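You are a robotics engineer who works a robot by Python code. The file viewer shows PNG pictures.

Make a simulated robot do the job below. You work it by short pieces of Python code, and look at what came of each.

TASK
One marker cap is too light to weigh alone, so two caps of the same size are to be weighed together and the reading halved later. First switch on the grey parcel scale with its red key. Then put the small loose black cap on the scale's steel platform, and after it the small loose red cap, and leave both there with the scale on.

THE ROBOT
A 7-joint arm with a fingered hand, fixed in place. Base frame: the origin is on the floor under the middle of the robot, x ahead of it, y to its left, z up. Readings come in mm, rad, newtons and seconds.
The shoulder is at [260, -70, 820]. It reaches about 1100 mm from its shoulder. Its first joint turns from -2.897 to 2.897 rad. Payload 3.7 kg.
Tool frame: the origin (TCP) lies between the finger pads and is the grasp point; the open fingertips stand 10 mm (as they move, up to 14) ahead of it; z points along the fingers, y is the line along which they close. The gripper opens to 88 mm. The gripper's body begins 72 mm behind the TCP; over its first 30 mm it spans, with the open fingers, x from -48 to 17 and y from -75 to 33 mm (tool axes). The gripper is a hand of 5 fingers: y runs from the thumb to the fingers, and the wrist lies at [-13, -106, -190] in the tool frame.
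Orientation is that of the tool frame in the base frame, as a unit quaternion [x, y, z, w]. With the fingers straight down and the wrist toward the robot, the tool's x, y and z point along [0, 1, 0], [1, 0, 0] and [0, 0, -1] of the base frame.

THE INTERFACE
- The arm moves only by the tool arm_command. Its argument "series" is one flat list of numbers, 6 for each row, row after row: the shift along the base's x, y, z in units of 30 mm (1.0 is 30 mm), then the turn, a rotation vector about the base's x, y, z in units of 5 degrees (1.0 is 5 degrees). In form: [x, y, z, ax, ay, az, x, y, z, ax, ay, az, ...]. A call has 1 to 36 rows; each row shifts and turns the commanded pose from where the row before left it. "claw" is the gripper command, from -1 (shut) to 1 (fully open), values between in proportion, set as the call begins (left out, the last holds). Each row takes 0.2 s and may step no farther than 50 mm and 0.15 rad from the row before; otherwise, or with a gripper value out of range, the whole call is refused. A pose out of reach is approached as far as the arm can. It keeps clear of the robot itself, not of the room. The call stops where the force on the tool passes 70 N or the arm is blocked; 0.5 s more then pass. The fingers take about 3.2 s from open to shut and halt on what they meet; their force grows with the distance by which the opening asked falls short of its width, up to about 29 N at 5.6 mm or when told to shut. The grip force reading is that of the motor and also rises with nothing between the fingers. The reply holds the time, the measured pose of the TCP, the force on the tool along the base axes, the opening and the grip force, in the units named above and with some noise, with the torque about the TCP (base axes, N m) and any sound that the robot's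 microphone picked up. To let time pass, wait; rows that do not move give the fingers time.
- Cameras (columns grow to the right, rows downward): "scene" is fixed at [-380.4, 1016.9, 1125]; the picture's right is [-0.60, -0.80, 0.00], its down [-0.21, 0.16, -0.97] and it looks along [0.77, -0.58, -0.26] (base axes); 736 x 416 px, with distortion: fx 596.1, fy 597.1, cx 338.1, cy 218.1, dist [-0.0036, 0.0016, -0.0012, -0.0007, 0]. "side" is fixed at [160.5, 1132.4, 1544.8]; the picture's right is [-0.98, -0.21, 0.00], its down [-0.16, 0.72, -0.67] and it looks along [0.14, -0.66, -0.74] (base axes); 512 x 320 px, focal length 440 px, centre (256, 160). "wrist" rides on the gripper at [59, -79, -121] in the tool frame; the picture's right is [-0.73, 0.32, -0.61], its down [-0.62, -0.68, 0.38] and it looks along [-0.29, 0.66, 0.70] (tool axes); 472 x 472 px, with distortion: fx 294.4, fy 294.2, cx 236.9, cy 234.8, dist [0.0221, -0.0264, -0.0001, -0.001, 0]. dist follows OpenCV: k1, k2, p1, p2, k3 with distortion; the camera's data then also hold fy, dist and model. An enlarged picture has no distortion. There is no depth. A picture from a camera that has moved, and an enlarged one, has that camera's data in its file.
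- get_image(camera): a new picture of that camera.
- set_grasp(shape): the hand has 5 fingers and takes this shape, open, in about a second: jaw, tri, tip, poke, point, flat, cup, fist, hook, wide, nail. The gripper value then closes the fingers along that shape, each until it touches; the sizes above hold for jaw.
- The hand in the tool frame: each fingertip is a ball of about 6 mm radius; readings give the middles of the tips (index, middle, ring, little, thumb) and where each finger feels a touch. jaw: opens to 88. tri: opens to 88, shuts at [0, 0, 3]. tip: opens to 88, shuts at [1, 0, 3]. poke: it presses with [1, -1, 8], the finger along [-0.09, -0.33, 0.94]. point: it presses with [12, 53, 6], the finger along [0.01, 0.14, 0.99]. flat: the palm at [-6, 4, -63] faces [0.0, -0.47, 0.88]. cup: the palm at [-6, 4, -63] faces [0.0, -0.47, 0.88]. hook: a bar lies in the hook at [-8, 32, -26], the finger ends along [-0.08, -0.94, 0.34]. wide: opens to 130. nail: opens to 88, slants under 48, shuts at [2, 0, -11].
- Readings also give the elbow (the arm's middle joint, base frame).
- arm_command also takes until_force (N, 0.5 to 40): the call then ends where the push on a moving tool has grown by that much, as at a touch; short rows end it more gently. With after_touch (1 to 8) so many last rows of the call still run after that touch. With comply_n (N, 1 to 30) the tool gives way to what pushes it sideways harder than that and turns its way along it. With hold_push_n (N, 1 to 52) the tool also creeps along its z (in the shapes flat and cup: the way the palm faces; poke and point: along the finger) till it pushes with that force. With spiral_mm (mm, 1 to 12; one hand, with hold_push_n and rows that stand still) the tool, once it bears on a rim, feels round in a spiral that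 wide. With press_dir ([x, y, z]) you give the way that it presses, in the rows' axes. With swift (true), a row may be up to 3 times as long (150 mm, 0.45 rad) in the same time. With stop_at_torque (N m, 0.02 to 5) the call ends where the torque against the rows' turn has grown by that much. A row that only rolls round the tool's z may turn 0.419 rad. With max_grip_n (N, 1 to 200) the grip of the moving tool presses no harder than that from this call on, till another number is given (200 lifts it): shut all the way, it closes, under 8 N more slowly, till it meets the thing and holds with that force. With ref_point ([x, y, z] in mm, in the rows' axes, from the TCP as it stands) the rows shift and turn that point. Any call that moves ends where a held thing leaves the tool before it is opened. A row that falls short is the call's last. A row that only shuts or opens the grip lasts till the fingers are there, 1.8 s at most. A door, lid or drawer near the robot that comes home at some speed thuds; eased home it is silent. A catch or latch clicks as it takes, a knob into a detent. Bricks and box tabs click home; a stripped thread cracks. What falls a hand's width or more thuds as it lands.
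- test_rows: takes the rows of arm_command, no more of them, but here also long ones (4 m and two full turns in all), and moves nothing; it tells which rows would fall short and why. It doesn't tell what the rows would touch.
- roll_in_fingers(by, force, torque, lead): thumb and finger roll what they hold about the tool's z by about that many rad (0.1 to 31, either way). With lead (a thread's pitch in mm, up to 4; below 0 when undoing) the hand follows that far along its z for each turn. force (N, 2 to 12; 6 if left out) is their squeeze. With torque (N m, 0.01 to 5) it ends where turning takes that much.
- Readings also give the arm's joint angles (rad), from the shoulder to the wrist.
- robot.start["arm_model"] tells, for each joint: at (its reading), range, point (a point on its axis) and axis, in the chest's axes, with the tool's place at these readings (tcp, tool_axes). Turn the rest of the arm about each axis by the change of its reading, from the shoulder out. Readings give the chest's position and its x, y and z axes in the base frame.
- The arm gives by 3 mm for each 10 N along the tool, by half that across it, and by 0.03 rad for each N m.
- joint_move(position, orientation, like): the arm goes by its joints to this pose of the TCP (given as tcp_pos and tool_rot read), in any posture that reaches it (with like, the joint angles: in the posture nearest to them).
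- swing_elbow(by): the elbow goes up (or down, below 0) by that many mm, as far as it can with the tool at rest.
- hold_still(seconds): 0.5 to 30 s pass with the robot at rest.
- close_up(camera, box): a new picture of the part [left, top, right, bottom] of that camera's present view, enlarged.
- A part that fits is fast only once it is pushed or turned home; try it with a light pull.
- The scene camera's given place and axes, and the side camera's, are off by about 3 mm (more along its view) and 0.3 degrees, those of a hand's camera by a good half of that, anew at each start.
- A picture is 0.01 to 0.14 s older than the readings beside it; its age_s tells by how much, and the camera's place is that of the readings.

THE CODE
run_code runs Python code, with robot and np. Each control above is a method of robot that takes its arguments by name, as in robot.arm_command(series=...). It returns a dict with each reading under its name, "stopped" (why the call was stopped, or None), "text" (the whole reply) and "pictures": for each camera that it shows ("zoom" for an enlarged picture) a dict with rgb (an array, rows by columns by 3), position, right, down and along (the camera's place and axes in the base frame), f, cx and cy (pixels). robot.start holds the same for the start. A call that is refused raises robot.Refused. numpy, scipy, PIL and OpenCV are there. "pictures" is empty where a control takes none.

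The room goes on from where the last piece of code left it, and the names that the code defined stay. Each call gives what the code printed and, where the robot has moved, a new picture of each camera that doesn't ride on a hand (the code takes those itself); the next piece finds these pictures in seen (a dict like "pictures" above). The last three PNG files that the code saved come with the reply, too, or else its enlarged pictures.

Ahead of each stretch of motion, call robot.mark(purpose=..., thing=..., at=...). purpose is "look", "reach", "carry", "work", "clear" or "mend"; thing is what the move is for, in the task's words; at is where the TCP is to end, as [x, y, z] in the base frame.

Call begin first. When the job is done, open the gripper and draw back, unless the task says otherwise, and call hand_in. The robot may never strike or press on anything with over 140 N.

Request:
begin()

```text
The code runs in /workdir/runs/start0.
clock: 0.0
tcp_pos: [-47.1, 470.6, 976.9]
tool_rot: [0.707, 0.708, 0.0, 0.0]
force: [-0.1, 0.8, -0.7]
wrist_torque: [0.01, 0.0, 0.0]
grip_width: 87.8
gripper_force: 0.1
shape: jaw
fingertips: [[4.5, 49.3, 2.1], [-8.8, 49.7, 3.1], [-22.5, 49.8, -0.5], [-36.2, 47.6, -16.2], [-0.6, -50.2, 0.7]]
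joint angles: [-2.363, 0.496, -0.202, 1.29, -0.433, 1.738, 2.175]
elbow: [80.7, 115.7, 1210.7]
chest position: [261.4, 1.2, 819.0]
chest axes: [[1.0, 0.0004, -0.0003], [-0.0004, 1.0, -0.0006], [0.0003, 0.0006, 1.0]]
at 0 s; pictures: scene, side
```

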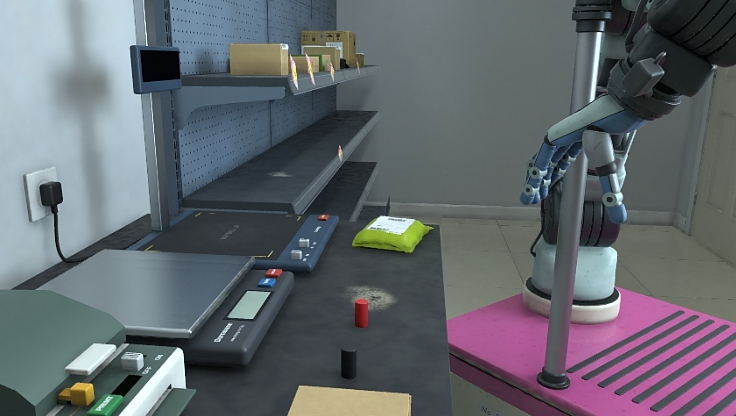

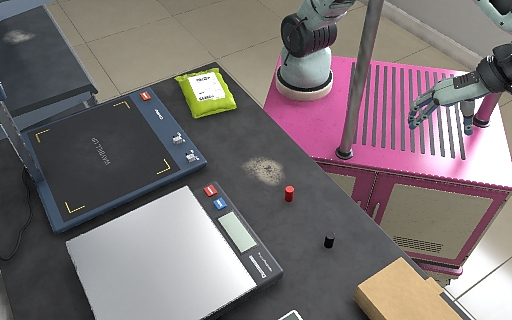

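```python
print(robot.start.keys())
print(robot.start['arm_model'])
for k,v in robot.start['pictures'].items():
    print(k,{a:b for a,b in v.items() if a!='rgb'})
from PIL import Image
def save(p,name,scale=1):
    im=Image.fromarray(np.asarray(p['rgb']).astype(np.uint8))
    if scale!=1: im=im.resize((int(im.width*scale),int(im.height*scale)),Image.LANCZOS)
    im.save(name)
z1=robot.close_up(camera='scene',box=[200,250,400,400])
z2=robot.close_up(camera='side',box=[180,160,360,290])
print(z1['text'],z1['pictures'].keys())
for z in (z1,z2):
    p=z['pictures']['zoom']; print({a:b for a,b in p.items() if a!='rgb'},p['rgb'].shape)
save(z1['pictures']['zoom'],'a.png');save(z2['pictures']['zoom'],'b.png')
w=robot.get_image(camera='wrist'); save(w['pictures']['wrist'],'c.png',2)
print({a:b for a,b in w['pictures']['wrist'].items() if a!='rgb'})
```

```text
dict_keys(['stopped', 'text', 'clock', 'tcp_pos', 'tool_rot', 'force', 'wrist_torque', 'grip_width', 'gripper_force', 'shape', 'fingertips', 'joint angles', 'elbow', 'chest position', 'chest axes', 'pictures', 'arm_model'])
{'at': [-2.36387, 0.4955, -0.20228, 1.28997, -0.43249, 1.7387, 2.17538], 'range': [[-2.86234, 2.86234], [-1.46608, 2.05949], [-2.56563, 2.56563], [0.03491, 2.56563], [-2.86234, 2.86234], [-2.00713, 2.00713], [-3.00197, 3.00197]], 'point': [[-0.2, -70.4, -159.6], [-0.3, -70.5, 0.4], [-47.7, -23.9, 123.5], [-178.2, 116.2, 391.2], [-258.9, 228.2, 405.1], [-413.2, 456.4, 347.9], [-371.0, 456.4, 292.0]], 'axis': [[0.0003, 0.0006, -1.0], [-0.7017, -0.7125, -0.0007], [-0.3391, 0.3331, 0.8798], [-0.8133, -0.5739, -0.0961], [-0.5484, 0.8111, -0.2034], [-0.6567, -0.5683, -0.4957], [0.602, 0.0008, -0.7985]], 'slides': [False, False, False, False, False, False, False], 'tcp': [-307.2, 469.1, 158.1], 'tool_axes':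 [[-0.0004, 1.0, 0.0007], [1.0, 0.0004, 0.0003], [0.0003, 0.0007, -1.0]]}
scene {'position': array([-380.4, 1016.9, 1125. ]), 'right': array([-0.5989, -0.8008,  0.    ]), 'down': array([-0.2089,  0.1562, -0.9654]), 'along': array([ 0.7731, -0.5781, -0.2609]), 'f': 596.1, 'cx': 338.1, 'cy': 218.1, 'fy': 597.1, 'dist': array([-0.0036,  0.0016, -0.0012, -0.0007,  0.    ]), 'model': 'radial', 'age_s': 0.104}
wrist {'position': array([-124.4,  528.9, 1096.2]), 'right': array([ 0.3226, -0.7255,  0.6079]), 'down': array([-0.6807, -0.6241, -0.3835]), 'along': array([ 0.6576, -0.2901, -0.6953]), 'f': 294.4, 'cx': 236.9, 'cy': 234.8, 'fy': 294.2, 'dist': array([ 0.0221, -0.0264, -0.0001, -0.001 ,  0.    ]), 'model': 'radial', 'age_s': 0.089}
side {'position': array([ 160.5, 1132.4, 1544.8]), 'right': array([-0.977 , -0.2132,  0.    ]), 'down': array([-0.1574,  0.7211, -0.6747]), 'along': array([ 0.1439, -0.6592, -0.7381]), 'f': 439.6, 'cx': 256.0, 'cy': 160.0, 'age_s': 0.093}
2.77 times; it has an f, cx and cy of its own dict_keys(['zoom'])
{'position': array([-380.4, 1016.9, 1125. ]), 'right': array([-0.5989, -0.8008,  0.    ]), 'down': array([-0.2089,  0.1562, -0.9654]), 'along': array([ 0.7731, -0.5781, -0.2609]), 'f': 1653.1, 'cx': 473.5, 'cy': -88.6, 'age_s': 0.104} (416, 736, 3)
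{'position': array([ 160.5, 1132.4, 1544.8]), 'right': array([-0.977 , -0.2132,  0.    ]), 'down': array([-0.1574,  0.7211, -0.6747]), 'along': array([ 0.1439, -0.6592, -0.7381]), 'f': 1082.1, 'cx': 221.5, 'cy': 0.0, 'age_s': 0.093} (320, 512, 3)
{'position': array([-124.4,  528.9, 1096.2]), 'right': array([ 0.3226, -0.7255,  0.6079]), 'down': array([-0.6807, -0.6241, -0.3835]), 'along': array([ 0.6576, -0.2901, -0.6953]), 'f': 294.4, 'cx': 236.9, 'cy': 234.8, 'fy': 294.2, 'dist': array([ 0.0221, -0.0264, -0.0001, -0.001 ,  0.    ]), 'model': 'radial', 'age_s': 0.089}
at 0 s; pictures: a.png, b.png, c.png
```

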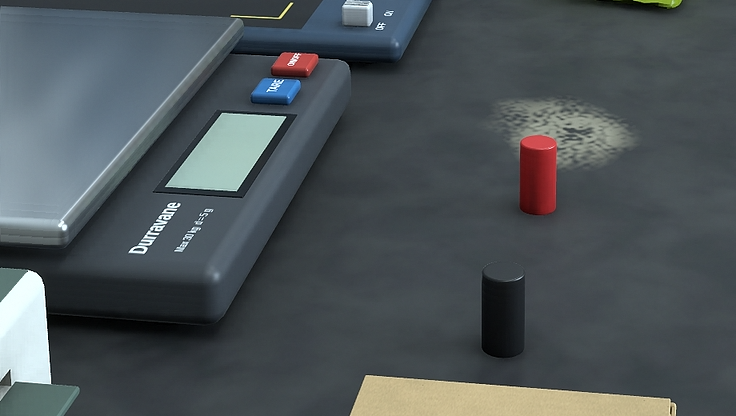

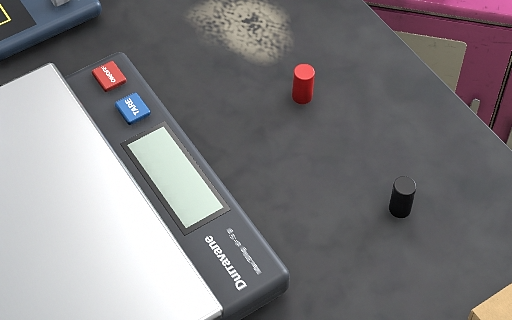

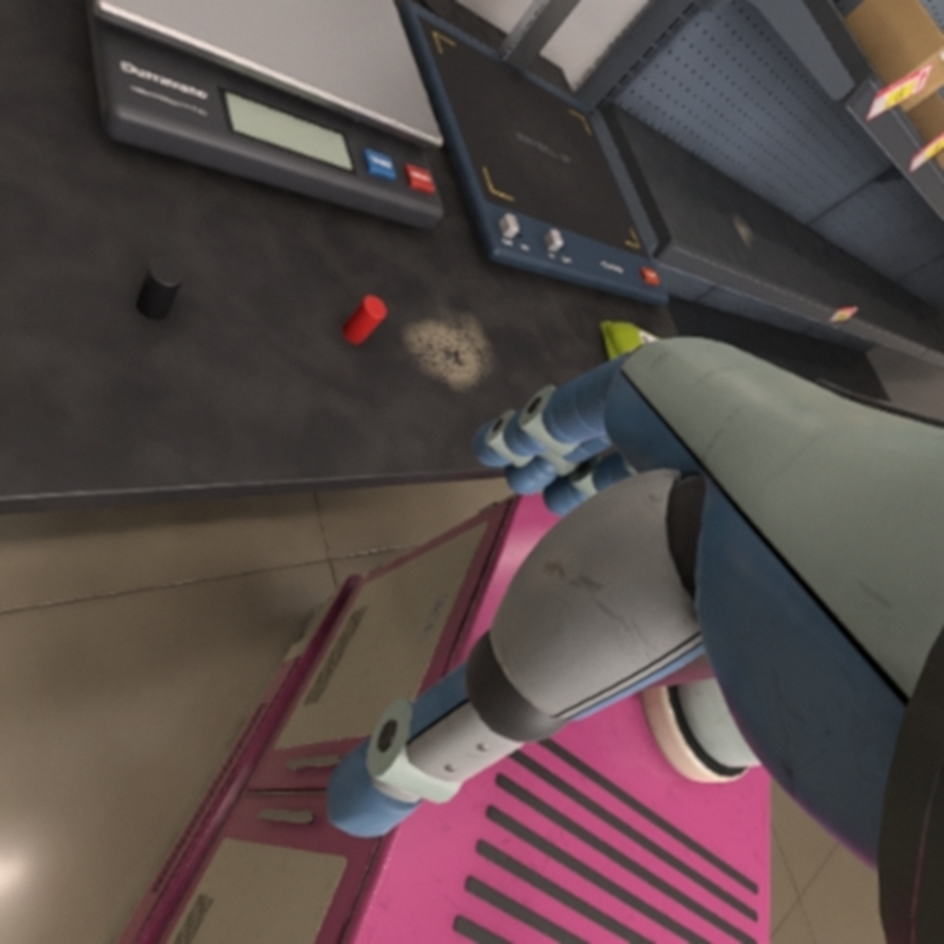

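```python
from PIL import ImageDraw
def zoom(cam,c,half):
    asp={'scene':736/416,'side':512/320,'wrist':1}[cam]
    r=robot.close_up(camera=cam,box=[c[0]-half*asp,c[1]-half,c[0]+half*asp,c[1]+half])
    return r['pictures']['zoom']
def ray(p,u,v):
    x=(u-p['cx'])/p['f']; y=(v-p['cy'])/p.get('fy',p['f'])
    if 'dist' in p and p['dist'] is not None:
        import cv2
        K=np.array([[p['f'],0,p['cx']],[0,p['fy'],p['cy']],[0,0,1]])
        x,y=cv2.undistortPoints(np.array([[[u,v]]],float),K,np.array(p['dist'])).ravel()
    d=np.array(p['right'])*x+np.array(p['down'])*y+np.array(p['along'])
    return np.array(p['position'],float),d/np.linalg.norm(d)
def tri(rays):
    A=np.zeros((3,3));b=np.zeros(3)
    for o,d in rays:
        M=np.eye(3)-np.outer(d,d);A+=M;b+=M@o
    X=np.linalg.solve(A,b)
    return X,[round(float(np.linalg.norm(np.cross(X-o,d))),1) for o,d in rays]
def proj(p,X):
    v=np.array(X,float)-p['position']
    x=v@p['right']/(v@p['along']); y=v@p['down']/(v@p['along'])
    if 'dist' in p:
        k1,k2,p1,p2,k3=p['dist'];r2=x*x+y*y;s=1+k1*r2+k2*r2*r2+k3*r2**3
        x,y=x*s+2*p1*x*y+p2*(r2+2*x*x),y*s+p1*(r2+2*y*y)+2*p2*x*y
    return np.array([p['cx']+p['f']*x,p['cy']+p.get('fy',p['f'])*y])
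def onz(p,u,v,z):
    o,d=ray(p,u,v);return o+d*(z-o[2])/d[2]
Z={}
for n,cs in dict(key=[(272,277),(214,196),(205,87)],red=[(361,312),(289,193),(183,160)],black=[(349,362),(329,241),(80,147)]).items():
    Z[n]=[zoom('scene',cs[0],35),zoom('side',cs[1],27),zoom('wrist',cs[2],40)]
    im=Image.new('RGB',(736+512+472,472))
    x=0
    for p in Z[n]:
        im.paste(Image.fromarray(p['rgb']),(x,0));x+=p['rgb'].shape[1]
    im.save(n+'.png')
    print([p['rgb'].shape for p in Z[n]])
```

```text
[(416, 736, 3), (320, 512, 3), (472, 472, 3)]
[(416, 736, 3), (320, 512, 3), (472, 472, 3)]
[(416, 736, 3), (320, 512, 3), (472, 472, 3)]
at 0 s; pictures: key.png, red.png, black.png
```

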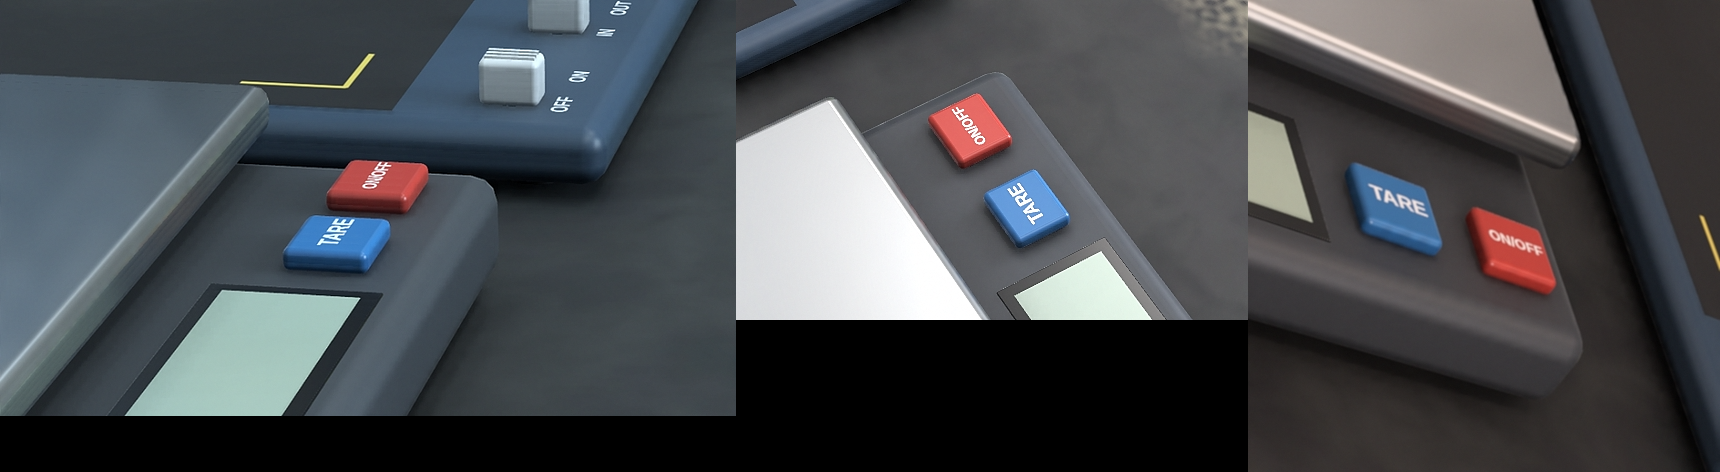

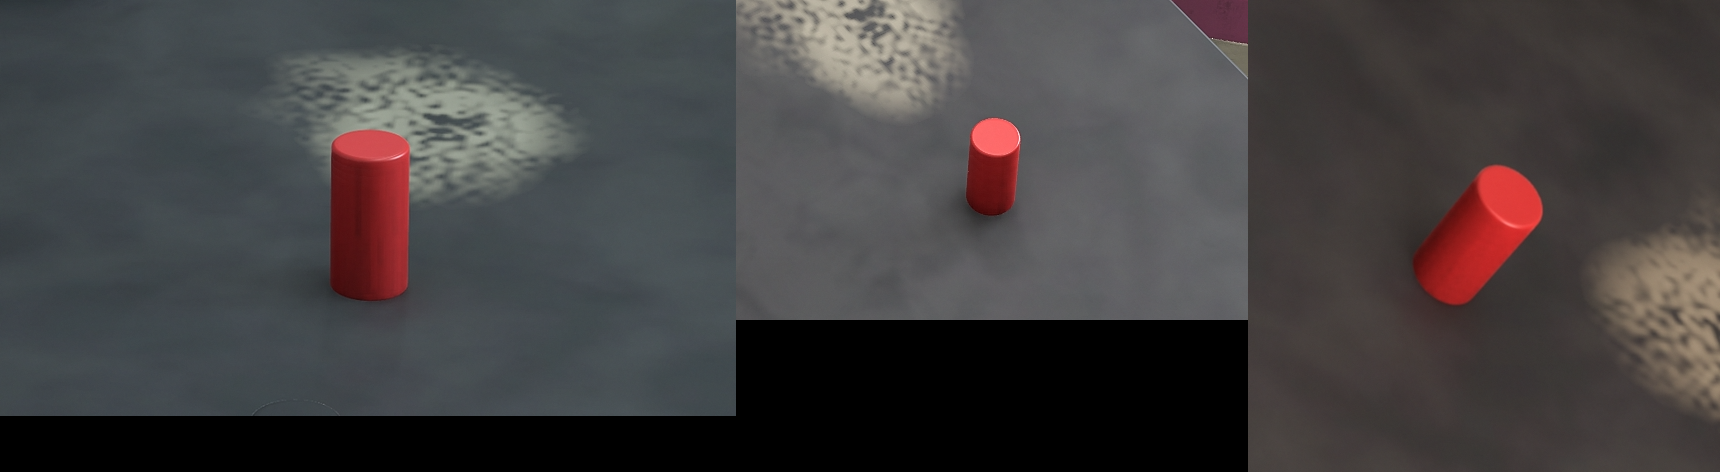

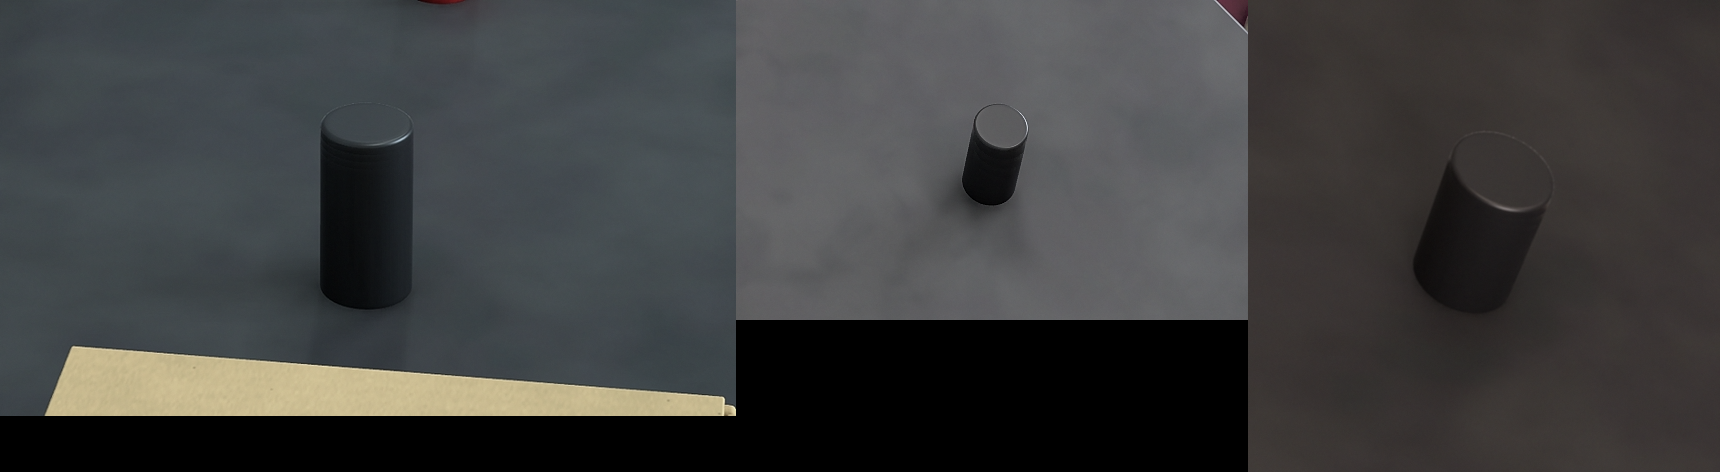

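```python
def T(n,pts):
    off=[0,736,1248]
    rs=[ray(p,u-o,v) for p,(u,v),o in zip(Z[n],pts,off)]
    print(n,tri(rs),'| scene+side',tri(rs[:2]))
    return tri(rs)[0]
key=T('key',[(378,180),(971,127),(1514,245)])
tare=T('key',[(337,237),(1028,205),(1396,202)])
red=T('red',[(370.5,144.5),(996,136.5),(1510,197)])
black=T('black',[(367,124),(1001,126),(1502,171)])
redb=T('red',[(369.5,284),(991,197),(1446,273)])
blackb=T('black',[(366,287),(988.5,183),(1462,273)])
for n,X,w in (('red',red,78),('black',black,93)):
    p=Z[n][0];print(n,'dia',w/p['f']*((X-p['position'])@p['along']))
S=robot.start['pictures']
for a,b in [((252,257),(187,186)),((102,250),(66,241)),((189,331),(256,285))]:
    print(tri([ray(S['scene'],*a),ray(S['side'],*b)]))
print('pole',tri([ray(S['scene'],553,380),ray(S['side'],344,154)]))
print('box',tri([ray(S['scene'],299,386),ray(S['side'],358,286)]),tri([ray(S['scene'],410,394),ray(S['side'],402,257)]))
```

```text
key (array([382.8335657 , 573.45917821, 800.40740504]), [1.3, 1.6, 1.1]) | scene+side (array([382.81879292, 573.18465055, 799.53368756]), [1.3, 1.3])
key (array([353.0782402 , 603.18788741, 800.52182729]), [1.4, 1.6, 1.0]) | scene+side (array([353.01233576, 602.96274613, 799.72261087]), [1.4, 1.4])
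red (array([216.70293283, 530.82911731, 797.12452052]), [0.8, 1.4, 0.9]) | scene+side (array([216.27499596, 531.17420819, 796.9363799 ]), [1.0, 1.0])
black (array([118.09436023, 629.42050953, 796.94374881]), [1.1, 1.6, 0.8]) | scene+side (array([117.50898986, 630.14422371, 797.34181918]), [1.3, 1.3])
red (array([216.78083455, 530.93532568, 761.73793384]), [1.1, 2.0, 1.6]) | scene+side (array([215.97831023, 531.53938486, 761.43392037]), [1.3, 1.3])
black (array([118.23144496, 629.59691936, 761.52904115]), [1.1, 1.9, 1.3]) | scene+side (array([117.37138997, 630.34149154, 761.77010341]), [1.3, 1.3])
red dia 18.259469216101767
black dia 18.26976046936102
(array([430.89230836, 583.88617794, 814.12848568]), [0.7, 0.7])
(array([616.07503006, 764.57144007, 813.28907174]), [0.4, 0.4])
(array([238.3126966 , 774.14340046, 813.87057182]), [1.2, 1.2])
pole (array([ 97.14369818, 231.31200458, 624.53456599]), [1.9, 1.9])
box (array([ 59.73450042, 736.85353495, 813.43353719]), [1.3, 1.3]) (array([-17.2914026 , 660.94780736, 814.50958487]), [1.2, 1.2])
at 0 s; pictures: none, as the robot has not moved
```

```python
a=robot.close_up(camera='scene',box=[480,0,736,200])['pictures']['zoom'];save(a,'a.png',1.5)
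b=robot.close_up(camera='side',box=[256,0,512,170])['pictures']['zoom'];save(b,'b.png',2)
o,d=ray(S['scene'],592,0)
t=((np.array([97,231])-o[:2])@d[:2])/(d[:2]@d[:2]);print(o+t*d)
o,d=ray(S['scene'],590,31)
t=((np.array([97,231])-o[:2])@d[:2])/(d[:2]@d[:2]);print(o+t*d)
p0=np.array(robot.start['tcp_pos'])
for yaw in (0,45,90):
    dlt=(np.array([383,573,850])-p0)/30
    print(yaw,robot.test_rows(series=list(dlt)+[0,0,yaw/5])['text'])
```

```text
[  97.41711003  231.25367943 1198.69275772]
[  96.0814343   230.44347909 1158.7937608 ]
0 would fall short: row 1 (row 1: the arm would meet the robot's body; short by 56.0 mm and 0.0 rad; another posture of the arm reaches the last pose)
fingertips at the last pose, as now bent (base frame): [[432.0, 577.0, 849.0], [433.0, 563.0, 848.0], [433.0, 549.0, 851.0], [431.0, 536.0, 867.0], [333.0, 572.0, 850.0]]
45 would fall short: row 1 (row 1: the arm would meet the robot's body; short by 308.0 mm and 0.524 rad; another posture of the arm reaches the last pose)
fingertips at the last pose, as now bent (base frame): [[414.0, 610.0, 849.0], [425.0, 601.0, 848.0], [435.0, 591.0, 851.0], [443.0, 581.0, 867.0], [348.0, 537.0, 850.0]]
90 would fall short: row 1 (row 1: the arm would meet the robot's body; short by 333.0 mm and 1.134 rad; another posture of the arm reaches the last pose)
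fingertips at the last pose, as now bent (base frame): [[378.0, 621.0, 849.0], [392.0, 622.0, 848.0], [406.0, 622.0, 851.0], [419.0, 620.0, 867.0], [383.0, 522.0, 850.0]]
at 0 s; pictures: scene, side, a.png, b.png
```

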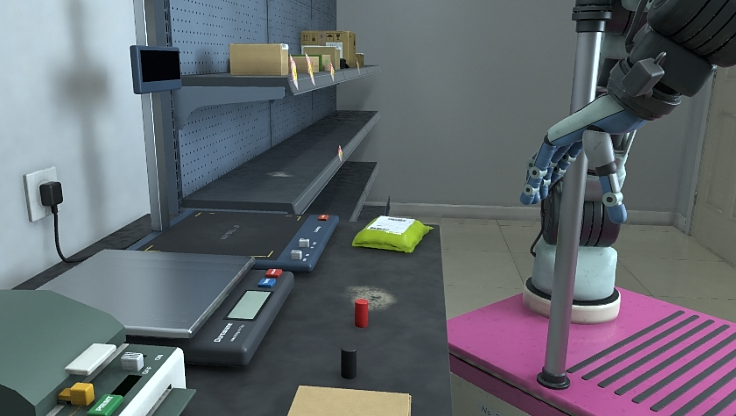

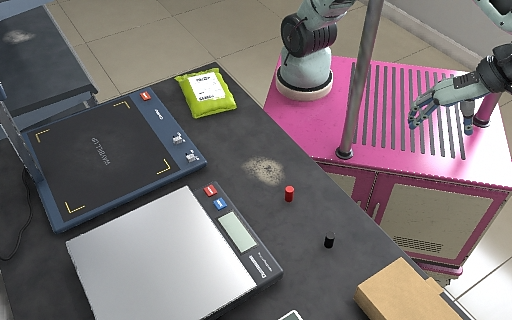

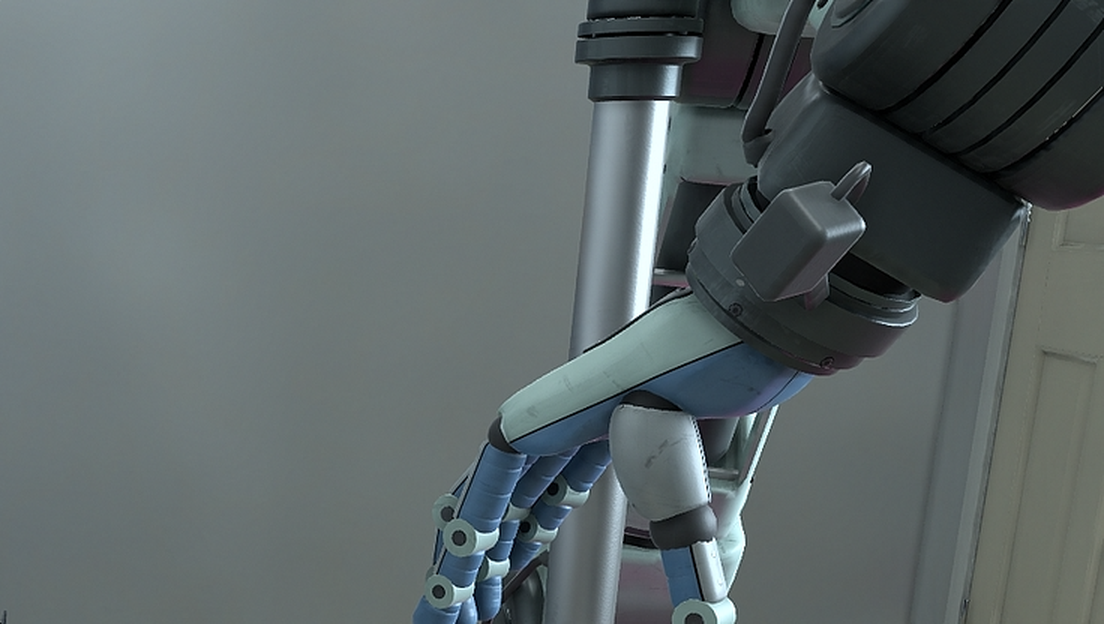

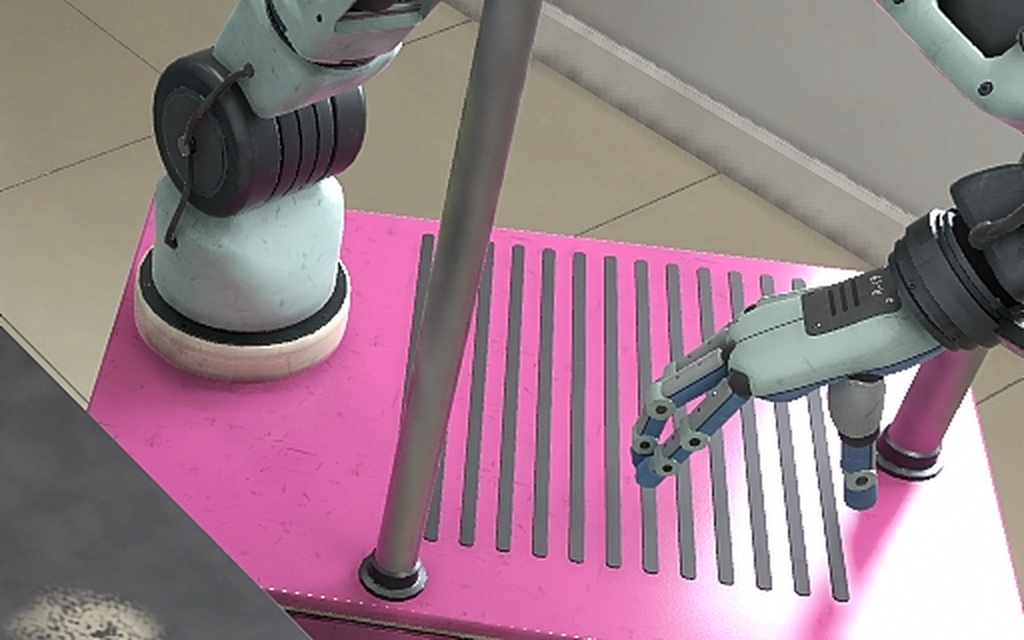

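```python
from scipy.spatial.transform import Rotation as Rot, Slerp
R0=Rot.from_matrix(np.array([[0,1,0],[1,0,0],[0,0,-1]]).T)
def ori(yaw,tilt=0):
    # tilt>0: fingers lean forward (tool z toward tool y), wrist back and lower
    return Rot.from_euler('z',yaw,degrees=True)*R0*Rot.from_euler('x',-tilt,degrees=True)
print(ori(0,20).apply([[0,0,1],[-13,-106,-190],[-0.09,-0.33,0.94]]))
def longrows(start,wps):
    p,R=start;out=[]
    for q,Q in wps:
        out+=list((np.array(q,float)-p)/30)+list(np.degrees((Q*R.inv()).as_rotvec())/5)
        p,R=np.array(q,float),Q
    return [float(x) for x in out]
st=(p0,Rot.from_quat(robot.start['tool_rot']))
for yaw in (15,0,-15,-30,-45):
  for tilt in (0,10,20):
    Q=ori(yaw,tilt)
    r=robot.test_rows(series=longrows(st,[([383,573,850],Q),([383,573,800],Q)]))
    print(yaw,tilt,r['text'].split('\n')[0][:230])
print(r)
```

```text
[[ 3.42020143e-01  0.00000000e+00 -9.39692621e-01]
 [-1.64591245e+02 -1.30000000e+01  1.42287463e+02]
 [ 1.14003699e-02 -9.00000000e-02 -9.96177711e-01]]
15 0 would fall short: row 1 (row 1: the arm would meet the robot's body; short by 275.0 mm and 0.14 rad; another posture of the arm reaches the last pose)
15 10 every row is in reach
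15 20 every row is in reach
0 0 would fall short: row 1, 2 (row 1: the arm would meet the robot's body; short by 58.0 mm and 0.0 rad; another posture of the arm reaches the last pose)
0 10 would fall short: row 1 (row 1: the arm would meet the robot's body; short by 45.0 mm and 0.017 rad; another posture of the arm reaches the last pose)
0 20 every row is in reach
-15 0 would fall short: row 1, 2 (row 1: the arm would meet the robot's body; short by 93.0 mm and 0.07 rad; another posture of the arm reaches the last pose)
-15 10 would fall short: row 1, 2 (row 1: the arm would meet the robot's body; short by 69.0 mm and 0.052 rad; another posture of the arm reaches the last pose)
-15 20 would fall short: row 1 (row 1: the arm would meet the robot's body; short by 28.0 mm and 0.035 rad; another posture of the arm reaches the last pose)
-30 0 would fall short: row 1, 2 (row 1: the arm would meet the robot's body; short by 138.0 mm and 0.157 rad; another posture of the arm reaches the last pose)
-30 10 would fall short: row 1, 2 (row 1: the arm would meet the robot's body; short by 81.0 mm and 0.087 rad; another posture of the arm reaches the last pose)
-30 20 would fall short: row 1, 2 (row 1: the arm would meet the robot's body; short by 78.0 mm and 0.105 rad; another posture of the arm reaches the last pose)
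-45 0 would fall short: row 1, 2 (row 1: the arm would meet the robot's body; short by 159.0 mm and 0.279 rad; another posture of the arm reaches the last pose)
-45 10 would fall short: row 1, 2 (row 1: the arm would meet the robot's body; short by 115.0 mm and 0.192 rad; another posture of the arm reaches the last pose)
-45 20 would fall short: row 1, 2 (row 1: the arm would meet the robot's body; short by 115.0 mm and 0.209 rad; another posture of the arm reaches the last pose)
{'stopped': None, 'text': "would fall short: row 1, 2 (row 1: the arm would meet the robot's body; short by 115.0 mm and 0.209 rad; another posture of the arm reaches the last pose)\nfingertips at the last pose, as now bent (base frame): [[420.0, 543.0, 815.0], [411.0, 532.0, 815.0], [400.0, 523.0, 818.0], [386.0, 519.0, 832.0], [350.0, 605.0, 783.0]]", 'would fall short': "row 1, 2 (row 1: the arm would meet the robot's body; short by 115.0 mm and 0.209 rad; another posture of the arm reaches the last pose)", 'fingertips at the last pose, as now bent (base frame)': [[420.0, 543.0, 815.0], [411.0, 532.0, 815.0], [400.0, 523.0, 818.0], [386.0, 519.0, 832.0], [350.0, 605.0, 783.0]], 'pictures': {}}
at 0 s; pictures: scene, side
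```

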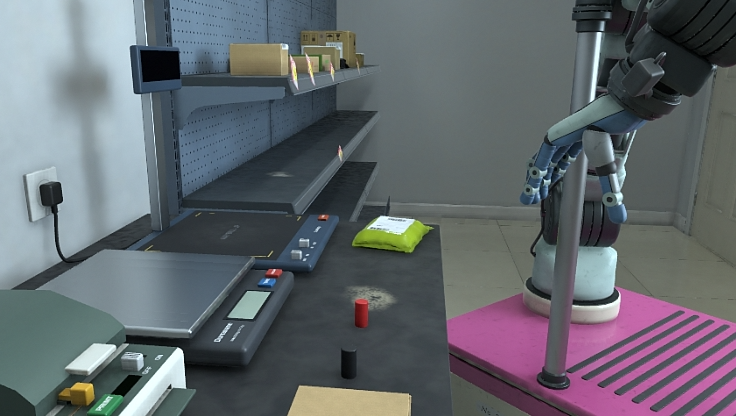

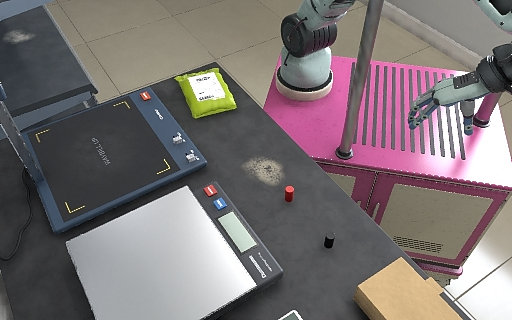

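```python
M=robot.start['arm_model'];CH=np.array(robot.start['chest position']);CA=np.array(robot.start['chest axes']).T
Pj=np.array(M['point']);Aj=np.array(M['axis']);Aj/=np.linalg.norm(Aj,axis=1)[:,None];q0=np.array(M['at']);RNG=np.array(M['range'])
def rod(a,t):
    K=np.array([[0,-a[2],a[1]],[a[2],0,-a[0]],[-a[1],a[0],0]]);return np.eye(3)+np.sin(t)*K+(1-np.cos(t))*K@K
def fk(q):
    R=np.eye(3);t=np.zeros(3);pts=[]
    for i in range(7):
        pts.append(R@Pj[i]+t)
        Ri=rod(Aj[i],q[i]-q0[i]);t=t+R@(Pj[i]-Ri@Pj[i]);R=R@Ri
    pts.append(R@np.array(M['tcp'])+t)
    return np.array(pts)@CA.T+CH, CA@R@np.array(M['tool_axes']).T
np.set_printoptions(precision=2,suppress=True,linewidth=160)
print(fk(q0)[0]);print(fk(np.zeros(7)))
def tr(wps,start=None):
    return robot.test_rows(series=longrows(start or st,wps))['text'].split('\n')[0][:260]
# platform, direct
for yaw in (0,15,30,45,60):
  for tilt in (0,20,35):
    Q=ori(yaw,tilt)
    print(yaw,tilt,tr([([118,629,880],Q),([310,770,880],Q),([310,770,838],Q)]))
```

```text
[[ 261.18  -69.3   659.44]
 [ 261.13  -69.3   819.44]
 [ 213.75  -22.64  942.53]
 [  83.27  117.56 1210.18]
 [   2.53  229.54 1224.04]
 [-151.88  457.64 1166.75]
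 [-109.69  457.63 1110.84]
 [ -45.94  470.27  976.91]]
(array([[ 261.18,  -69.3 ,  659.44],
       [ 261.21,  -69.26,  819.44],
       [ 261.19,  -69.28,  959.34],
       [ 303.11,  -69.26, 1285.78],
       [ 261.24,  -69.26, 1418.06],
       [ 261.21,  -69.25, 1699.4 ],
       [ 261.28,  -69.25, 1769.44],
       [ 290.94,  -56.65, 1914.78]]), array([[-0. , -0.8,  0.6],
       [ 1. , -0. ,  0. ],
       [-0. ,  0.6,  0.8]]))
0 0 would fall short: row 2, 3 (row 2: the arm would meet the robot's body; short by 199.0 mm and 0.0 rad; another posture of the arm reaches the last pose)
0 20 would fall short: row 2, 3 (row 2: the arm would meet the robot's body; short by 166.0 mm and 0.0 rad; another posture of the arm reaches the last pose)
0 35 would fall short: row 2, 3 (row 2: the arm would meet the robot's body; short by 138.0 mm and 0.0 rad; another posture of the arm reaches the last pose)
15 0 would fall short: row 2, 3 (row 2: the arm would meet the robot's body; short by 213.0 mm and 0.0 rad; another posture of the arm reaches the last pose)
15 20 would fall short: row 2, 3 (row 2: the arm would meet the robot's body; short by 119.0 mm and 0.0 rad; another posture of the arm reaches the last pose)
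15 35 would fall short: row 2, 3 (row 2: the arm would meet the robot's body; short by 81.0 mm and 0.0 rad; another posture of the arm reaches the last pose)
30 0 would fall short: row 2, 3 (row 2: the arm would meet the robot's body; short by 211.0 mm and 0.0 rad; another posture of the arm reaches the last pose)
30 20 would fall short: row 2, 3 (row 2: the arm would meet the robot's body; short by 106.0 mm and 0.0 rad; another posture of the arm reaches the last pose)
30 35 would fall short: row 2, 3 (row 2: the arm would meet the robot's body; short by 44.0 mm and 0.0 rad; another posture of the arm reaches the last pose)
45 0 would fall short: row 1, 2, 3 (row 1: the arm would meet the robot's body; short by 31.0 mm and 0.105 rad; another posture of the arm reaches the last pose)
45 20 would fall short: row 2, 3 (row 2: the arm would meet the robot's body; short by 178.0 mm and 0.0 rad; another posture of the arm reaches the last pose)
45 35 would fall short: row 2 (row 2: the arm would meet the robot's body; short by 92.0 mm and 0.0 rad; another posture of the arm reaches the last pose)
60 0 would fall short: row 1, 2, 3 (row 1: the arm would meet the robot's body; short by 95.0 mm and 0.401 rad; another posture of the arm reaches the last pose)
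60 20 would fall short: row 2, 3 (row 2: the arm would meet the robot's body; short by 225.0 mm and 0.0 rad; another posture of the arm reaches the last pose)
60 35 would fall short: row 2, 3 (row 2: the arm would meet the robot's body; short by 104.0 mm and 0.0 rad; another posture of the arm reaches the last pose)
at 0 s; pictures: scene, side
```

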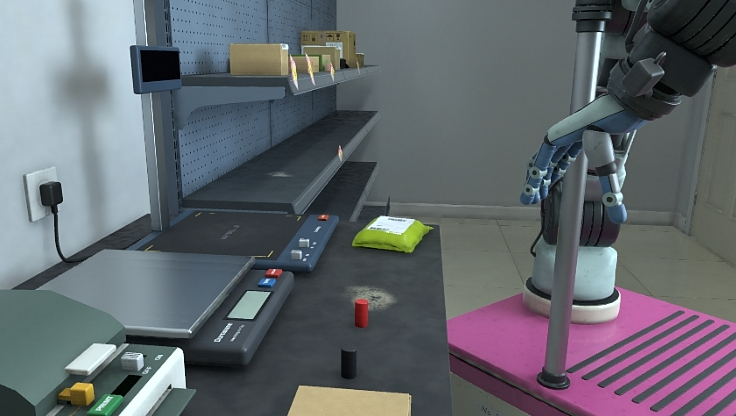

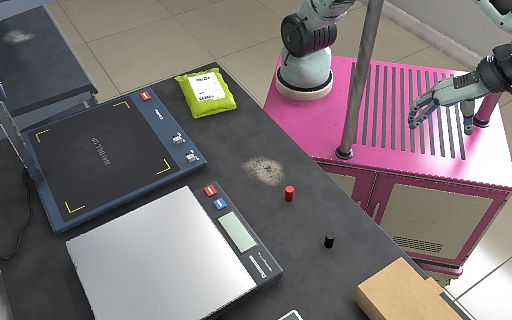

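```python
for H in (1100,1200,1300,1400,1500):
  for tilt in (0,45):
    wps=[([-20,350,H],ori(20,tilt)),([330,400,H],ori(45,tilt)),([383,573,850],ori(60,0)),([390,740,838],ori(60,0))]
    print(H,tilt,tr(wps))
print('inside')
for zz in (1000,1080):
  for c in ((170,60),(200,80),(220,100)):
    wps=[([-40,200,zz],ori(0)),([60,70,zz],ori(0)),([c[0],c[1],zz],ori(0)),([340,200,zz],ori(20)),([383,573,850],ori(60,0)),([390,740,838],ori(60,0))]
    print(zz,c,tr(wps))
print('pole2',onz(S['side'],482,122,624.5))
```

```text
1100 0 would fall short: row 2, 3, 4 (row 2: the arm would meet the robot's body; short by 295.0 mm and 0.367 rad; another posture of the arm reaches the last pose)
1100 45 would fall short: row 2, 3, 4 (row 2: the arm would meet the robot's body; short by 173.0 mm and 0.209 rad; another posture of the arm reaches the last pose)
1200 0 would fall short: row 2, 3, 4 (row 2: the arm would meet the robot's body; short by 289.0 mm and 0.367 rad; another posture of the arm reaches the last pose)
1200 45 would fall short: row 1, 2, 3, 4 (row 1: joint 1, 6 at its end (1 is at the shoulder); short by 23.0 mm and 0.07 rad; another posture of the arm reaches the last pose)
1300 0 would fall short: row 1 (row 1: joint 1, 6 at its end (1 is at the shoulder); short by 62.0 mm and 0.07 rad; another posture of the arm reaches the last pose)
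1300 45 would fall short: row 1, 2, 3, 4 (row 1: joint 1, 6 at its end (1 is at the shoulder); short by 88.0 mm and 0.209 rad; another posture of the arm reaches the last pose)
1400 0 would fall short: row 1, 2 (row 1: joint 1, 6 at its end (1 is at the shoulder); short by 182.0 mm and 0.14 rad; another posture of the arm reaches the last pose)
1400 45 would fall short: row 1 (row 1: joint 1, 6 at its end (1 is at the shoulder); short by 160.0 mm and 0.297 rad; another posture of the arm reaches the last pose)
1500 0 would fall short: row 1, 2, 3 (row 1: joint 1, 6 at its end (1 is at the shoulder); short by 305.0 mm and 0.192 rad; another posture of the arm reaches the last pose)
1500 45 would fall short: row 1, 2 (row 1: joint 6 at its end (1 is at the shoulder); short by 160.0 mm and 0.244 rad; another posture of the arm reaches the last pose)
inside
1000 (170, 60) every row is in reach
1000 (200, 80) every row is in reach
1000 (220, 100) every row is in reach
1080 (170, 60) every row is in reach
1080 (200, 80) every row is in reach
1080 (220, 100) every row is in reach
pole2 [-306.26    7.18  624.5 ]
at 0 s; pictures: scene, side
```

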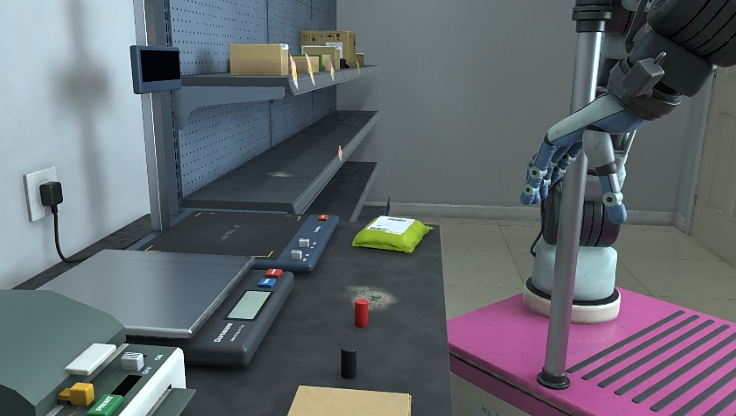

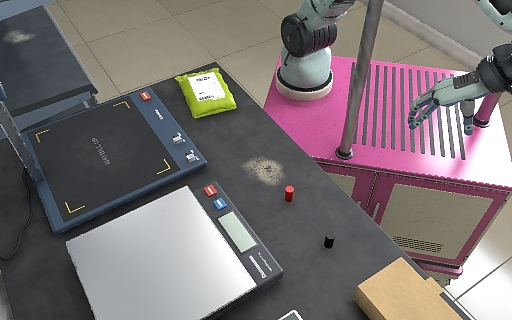

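```python
from scipy.interpolate import PchipInterpolator, CubicSpline
def plan(p,R,wps,vmax=40,wmax=0.11,kind='pchip',ramp=3):
    P=np.array([p]+[w[0] for w in wps],float)
    Rv=np.array([(Q*R.inv()).as_rotvec() for Q in [R]+[w[1] for w in wps]])
    d=np.maximum(np.linalg.norm(np.diff(P,axis=0),axis=1),1e-3);s=np.r_[0,np.cumsum(d)]
    I=PchipInterpolator if kind=='pchip' else (lambda a,b:CubicSpline(a,b,bc_type='natural'))
    fp=I(s,P);fr=PchipInterpolator(s,Rv)
    ss=np.linspace(0,s[-1],800)
    c=np.r_[0,np.cumsum(np.maximum(np.linalg.norm(np.diff(fp(ss),axis=0),axis=1)/vmax,np.linalg.norm(np.diff(fr(ss),axis=0),axis=1)/wmax))]
    n=1
    while True:
        i=np.arange(n);w=np.minimum(1,np.minimum(i+1,n-i)/(ramp+1))
        if w.sum()>=c[-1]:break
        n+=1
    sk=np.interp(np.cumsum(w)/w.sum()*c[-1],c,ss)
    poses=[(fp(x),Rot.from_rotvec(fr(x))*R) for x in sk]
    return longrows((np.array(p,float),R),poses),poses
Qk=ori(48,0)
keyT=key-Qk.apply([1,-1,8])
wps=[([-60,260,985],ori(0)),([15,105,990],ori(5)),([180,75,990],ori(20)),([305,200,975],ori(38)),([368,450,910],ori(48)),(keyT+[0,0,40],Qk)]
rows,poses=plan(*st,wps,vmax=42,kind='cubic')
print(len(poses))
pole=np.array([97,231])
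for p,R in poses:
    pts=p+R.apply([[20,62,0],[20,-57,0],[59,-79,-121],[-13,-106,-190]])
    print(p,np.linalg.norm(pts[:,:2]-pole,axis=1).round(),np.linalg.norm((p+R.apply([-48,0,0]))[:2]-[261,-69]).round())
print(robot.test_rows(series=rows)['text'])
for y in (90,100,110,120):
    more=[(keyT,Qk),(keyT+[0,0,60],Qk),([118,629,860],ori(y)),([118,629,785],ori(y)),([118,629,860],ori(y)),([390,775,870],ori(90)),([390,775,838],ori(90)),([390,775,880],ori(90)),([217,531,860],ori(90)),([217,531,785],ori(90)),([217,531,860],ori(90)),([440,735,870],ori(90)),([440,735,838],ori(90))]
    print(y,tr(wps+more))
print('shelf',tri([ray(S['scene'],297,203),ray(S['side'],92,84)]))
```

```text
31
[-48.74 460.46 977.31] [263. 321. 366. 332.] 572.0
[-51.96 440.16 978.14] [245. 308. 352. 322.] 557.0
[-56.42 409.66 979.37] [219. 289. 332. 308.] 535.0
[-61.1  368.83 980.99] [185. 267. 308. 292.] 506.0
[-63.47 327.8  982.56] [153. 247. 286. 279.] 476.0
[-62.64 286.72 984.07] [124. 229. 265. 269.] 447.0
[-57.86 245.91 985.48] [ 99. 215. 245. 261.] 416.0
[-48.51 205.9  986.78] [ 84. 203. 228. 254.] 383.0
[-33.67 167.6  987.99] [ 81. 194. 212. 249.] 349.0
[-12.17 132.64 989.09] [ 89. 186. 196. 244.] 311.0
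[ 16.79 103.6  990.05] [104. 179. 181. 238.] 270.0
[ 52.22  82.92 990.78] [121. 171. 165. 229.] 228.0
[ 91.42  70.75 991.16] [139. 165. 151. 221.] 185.0
[132.32  67.14 991.04] [157. 161. 140. 214.] 147.0
[172.93  72.88 990.24] [174. 159. 130. 206.] 121.0
[210.59  89.02 988.53] [190. 156. 121. 197.] 118.0
[243.18 113.84 985.88] [204. 153. 114. 188.] 141.0
[270.5  144.33 982.39] [218. 153. 110. 180.] 177.0
[293.2  178.32 978.06] [234. 155. 111. 173.] 217.0
[312.   214.51 972.8 ] [254. 162. 118. 169.] 259.0
[327.32 252.13 966.42] [275. 174. 133. 169.] 301.0
[339.48 290.66 958.76] [298. 191. 152. 176.] 343.0
[348.97 329.62 949.65] [322. 210. 176. 187.] 385.0
[356.37 368.63 938.92] [348. 233. 202. 203.] 425.0
[362.3  407.35 926.38] [375. 258. 231. 222.] 465.0
[367.41 445.49 911.88] [404. 286. 261. 245.] 503.0
[372.29 482.82 895.31] [434. 315. 293. 270.] 540.0
[377.1  519.42 877.17] [464. 345. 326. 297.] 577.0
[380.68 546.54 862.91] [487. 368. 350. 319.] 604.0
[383.06 564.54 853.26] [502. 384. 367. 333.] 622.0
[384.25 573.53 848.41] [510. 391. 375. 341.] 631.0
every row is in reach
fingertips at the last pose, as now bent (base frame): [[414.0, 612.0, 847.0], [425.0, 604.0, 846.0], [435.0, 594.0, 849.0], [443.0, 584.0, 865.0], [351.0, 535.0, 848.0]]
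90 would fall short: row 10 (row 10: the arm would meet the robot's body; short by 24.0 mm and 0.0 rad; another posture of the arm reaches the last pose)
100 every row is in reach
110 every row is in reach
120 every row is in reach
shelf (array([826.83, 247.78, 773.18]), [7.2, 7.2])
at 0 s; pictures: scene, side
```

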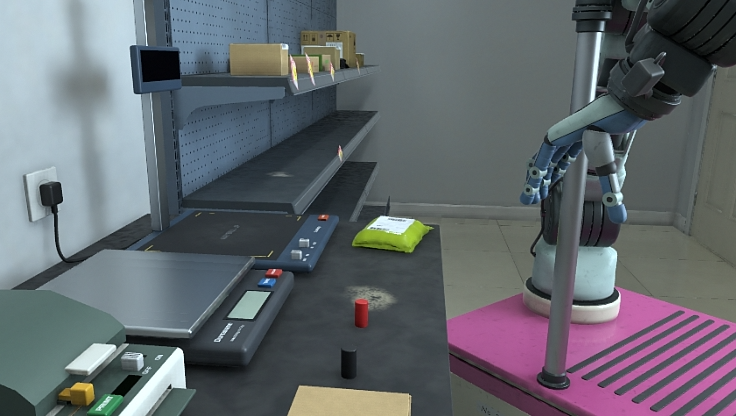

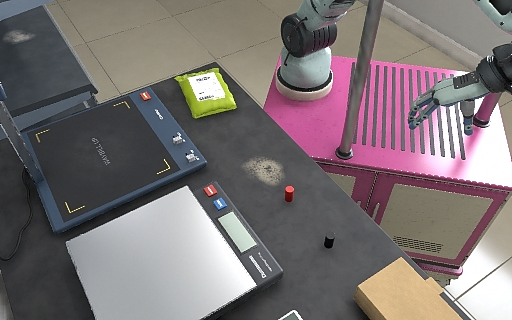

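```python
wps=[([-62,260,985],ori(0)),([12,102,990],ori(5)),([182,72,990],ori(20)),([316,195,975],ori(38)),([372,450,910],ori(48)),(keyT+[0,0,25],Qk)]
robot.mark(purpose='reach',thing='red key of the grey parcel scale',at=[float(x) for x in keyT+[0,0,25]])
r=robot.set_grasp(shape='poke');print(r['text'])
def cur(r): return np.array(r['tcp_pos'],float),Rot.from_quat(r['tool_rot'])
rows,poses=plan(*cur(r),wps,vmax=40,kind='cubic')
t=robot.test_rows(series=rows)['text'];print(len(poses),t)
if t.startswith('every row'):
    r=robot.arm_command(series=rows);print(r['text'])
    w=robot.get_image(camera='wrist')['pictures']['wrist'];save(w,'c.png',2)
```

```text
clock: 1.6
tcp_pos: [-47.2, 470.4, 977.3]
tool_rot: [0.707, 0.708, 0.0, 0.001]
force: [-0.4, 1.2, 1.1]
wrist_torque: [0.03, 0.03, -0.03]
grip_width: 0.1
gripper_force: 0.0
shape: poke
fingertips: [[1.1, 6.5, 3.7], [-8.4, -1.7, -35.5], [-21.1, -5.9, -43.6], [-31.8, -6.5, -47.5], [8.7, 1.3, -32.0]]
joint angles: [-2.363, 0.496, -0.202, 1.288, -0.433, 1.74, 2.175]
elbow: [80.7, 115.7, 1210.7]
chest position: [261.4, 1.1, 819.0]
chest axes: [[1.0, 0.0, -0.0003], [0.0, 1.0, -0.0006], [0.0003, 0.0006, 1.0]]
33 every row is in reach
fingertips at the last pose, as now bent (base frame): [[388.0, 578.0, 830.0], [389.0, 566.0, 870.0], [396.0, 555.0, 878.0], [404.0, 547.0, 881.0], [379.0, 580.0, 866.0]]
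clock: 9.2
tcp_pos: [384.5, 572.1, 833.5]
tool_rot: [0.358, 0.934, -0.001, -0.001]
force: [0.4, 0.0, 0.9]
wrist_torque: [-0.01, -0.03, 0.0]
grip_width: 0.1
gripper_force: 0.1
shape: poke
fingertips: [[2.2, -0.6, 3.0], [-7.9, -2.5, -40.4], [-21.5, -6.1, -46.0], [-31.3, -7.4, -51.5], [4.7, -3.2, -33.6]]
joint angles: [-2.002, 0.442, -0.696, 1.859, -0.175, 0.389, 0.738]
elbow: [186.4, 151.0, 1230.0]
joints allow a turn about the tool's z of: [0.0, -4.014]
chest position: [261.6, 1.2, 818.9]
chest axes: [[1.0, 0.0, -0.0007], [0.0, 1.0, -0.0007], [0.0007, 0.0007, 1.0]]
at 9 s; pictures: scene, side, c.png
```

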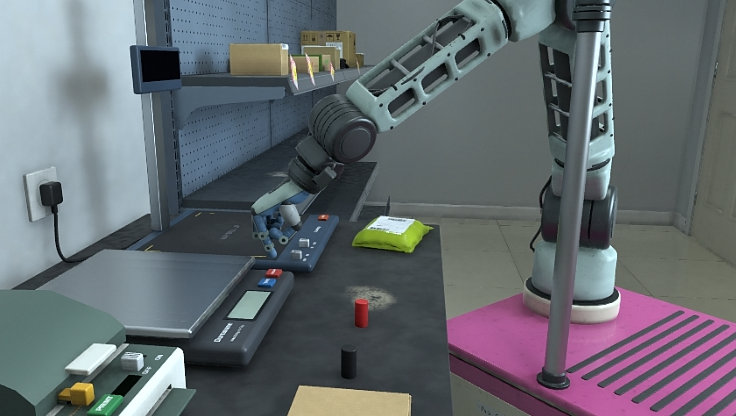

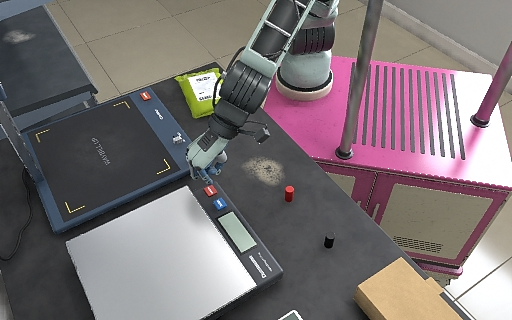

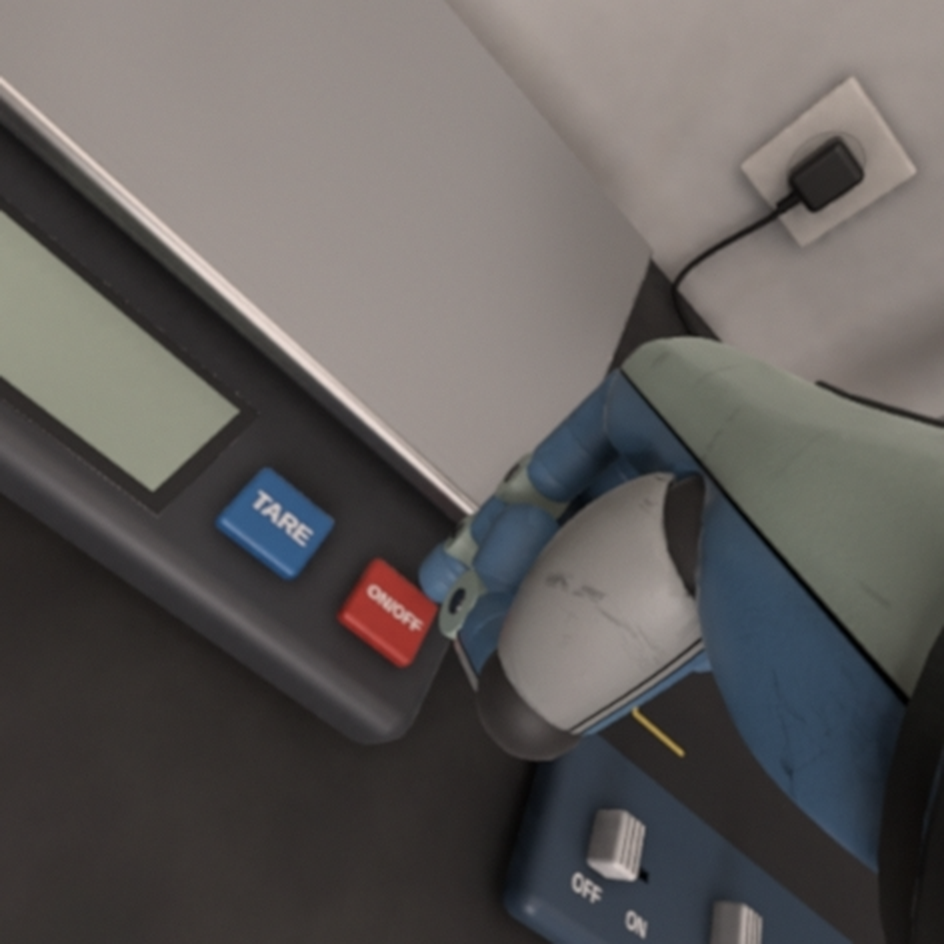

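```python
print(proj(w,key)*2, onz(w,391/2,609/2,800.4), onz(w,277/2,519/2,800.4),tare)
off=[0,736,1248]
rs=[ray(p,u-o,v) for p,(u,v),o in zip(Z['key'],[(378,180),(971,127),(1514,245)],off)]
print(tri(rs+[ray(w,391/2,609/2)]*3))
p,R=cur(r);tip=p+R.apply(r['fingertips'][0]);print(tip,proj(w,tip)*2)
```

```text
[387.79 608.13] [383.86 573.05 800.4 ] [353.64 602.77 800.4 ] [353.08 603.19 800.52]
(array([383.57, 573.15, 800.24]), [1.4, 1.8, 0.9, 0.3, 0.3, 0.3])
[382.45 573.12 830.5 ] [445.26 584.28]
at 9 s; pictures: none, as the robot has not moved
```

```python
def lin(steps):
    out=[]
    for s in steps: out+=[float(x)/30 for x in s]+[0,0,0]
    return out
robot.mark(purpose='work',thing='red key of the grey parcel scale',at=[385.4,572.1,805.0])
steps=[[0.5,0,-5],[0.4,0,-5],[0,0,-5],[0,0,-4],[0,0,-3]]+[[0,0,-1.5]]*7+[[0,0,8],[0,0,14],[0,0,10]]
r=robot.arm_command(series=lin(steps),until_force=5,after_touch=3);print(r['text'])
w=robot.get_image(camera='wrist')['pictures']['wrist'];save(w,'c.png',2)
save(zoom('side',(228,215),40),'b.png',1.5)
```

```text
clock: 13.2
tcp_pos: [385.1, 571.5, 837.5]
tool_rot: [0.357, 0.934, 0.0, -0.001]
force: [-0.7, 0.7, 0.3]
wrist_torque: [0.01, 0.02, 0.0]
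grip_width: 0.1
gripper_force: 0.0
shape: poke
fingertips: [[2.4, 0.1, 3.0], [-7.9, -2.5, -40.4], [-21.5, -6.1, -46.0], [-31.3, -7.4, -51.5], [4.7, -3.2, -33.6]]
joint angles: [-1.998, 0.433, -0.693, 1.854, -0.182, 0.4, 0.738]
elbow: [192.8, 143.1, 1229.7]
joints allow a turn about the tool's z of: [0.0, -4.014]
a touch in row 12; it went on from row 13
chest position: [261.7, 1.2, 818.9]
chest axes: [[1.0, 0.0, -0.0007], [0.0, 1.0, -0.0007], [0.0007, 0.0007, 1.0]]
heard: click
at 13 s; pictures: scene, side, c.png, b.png
```

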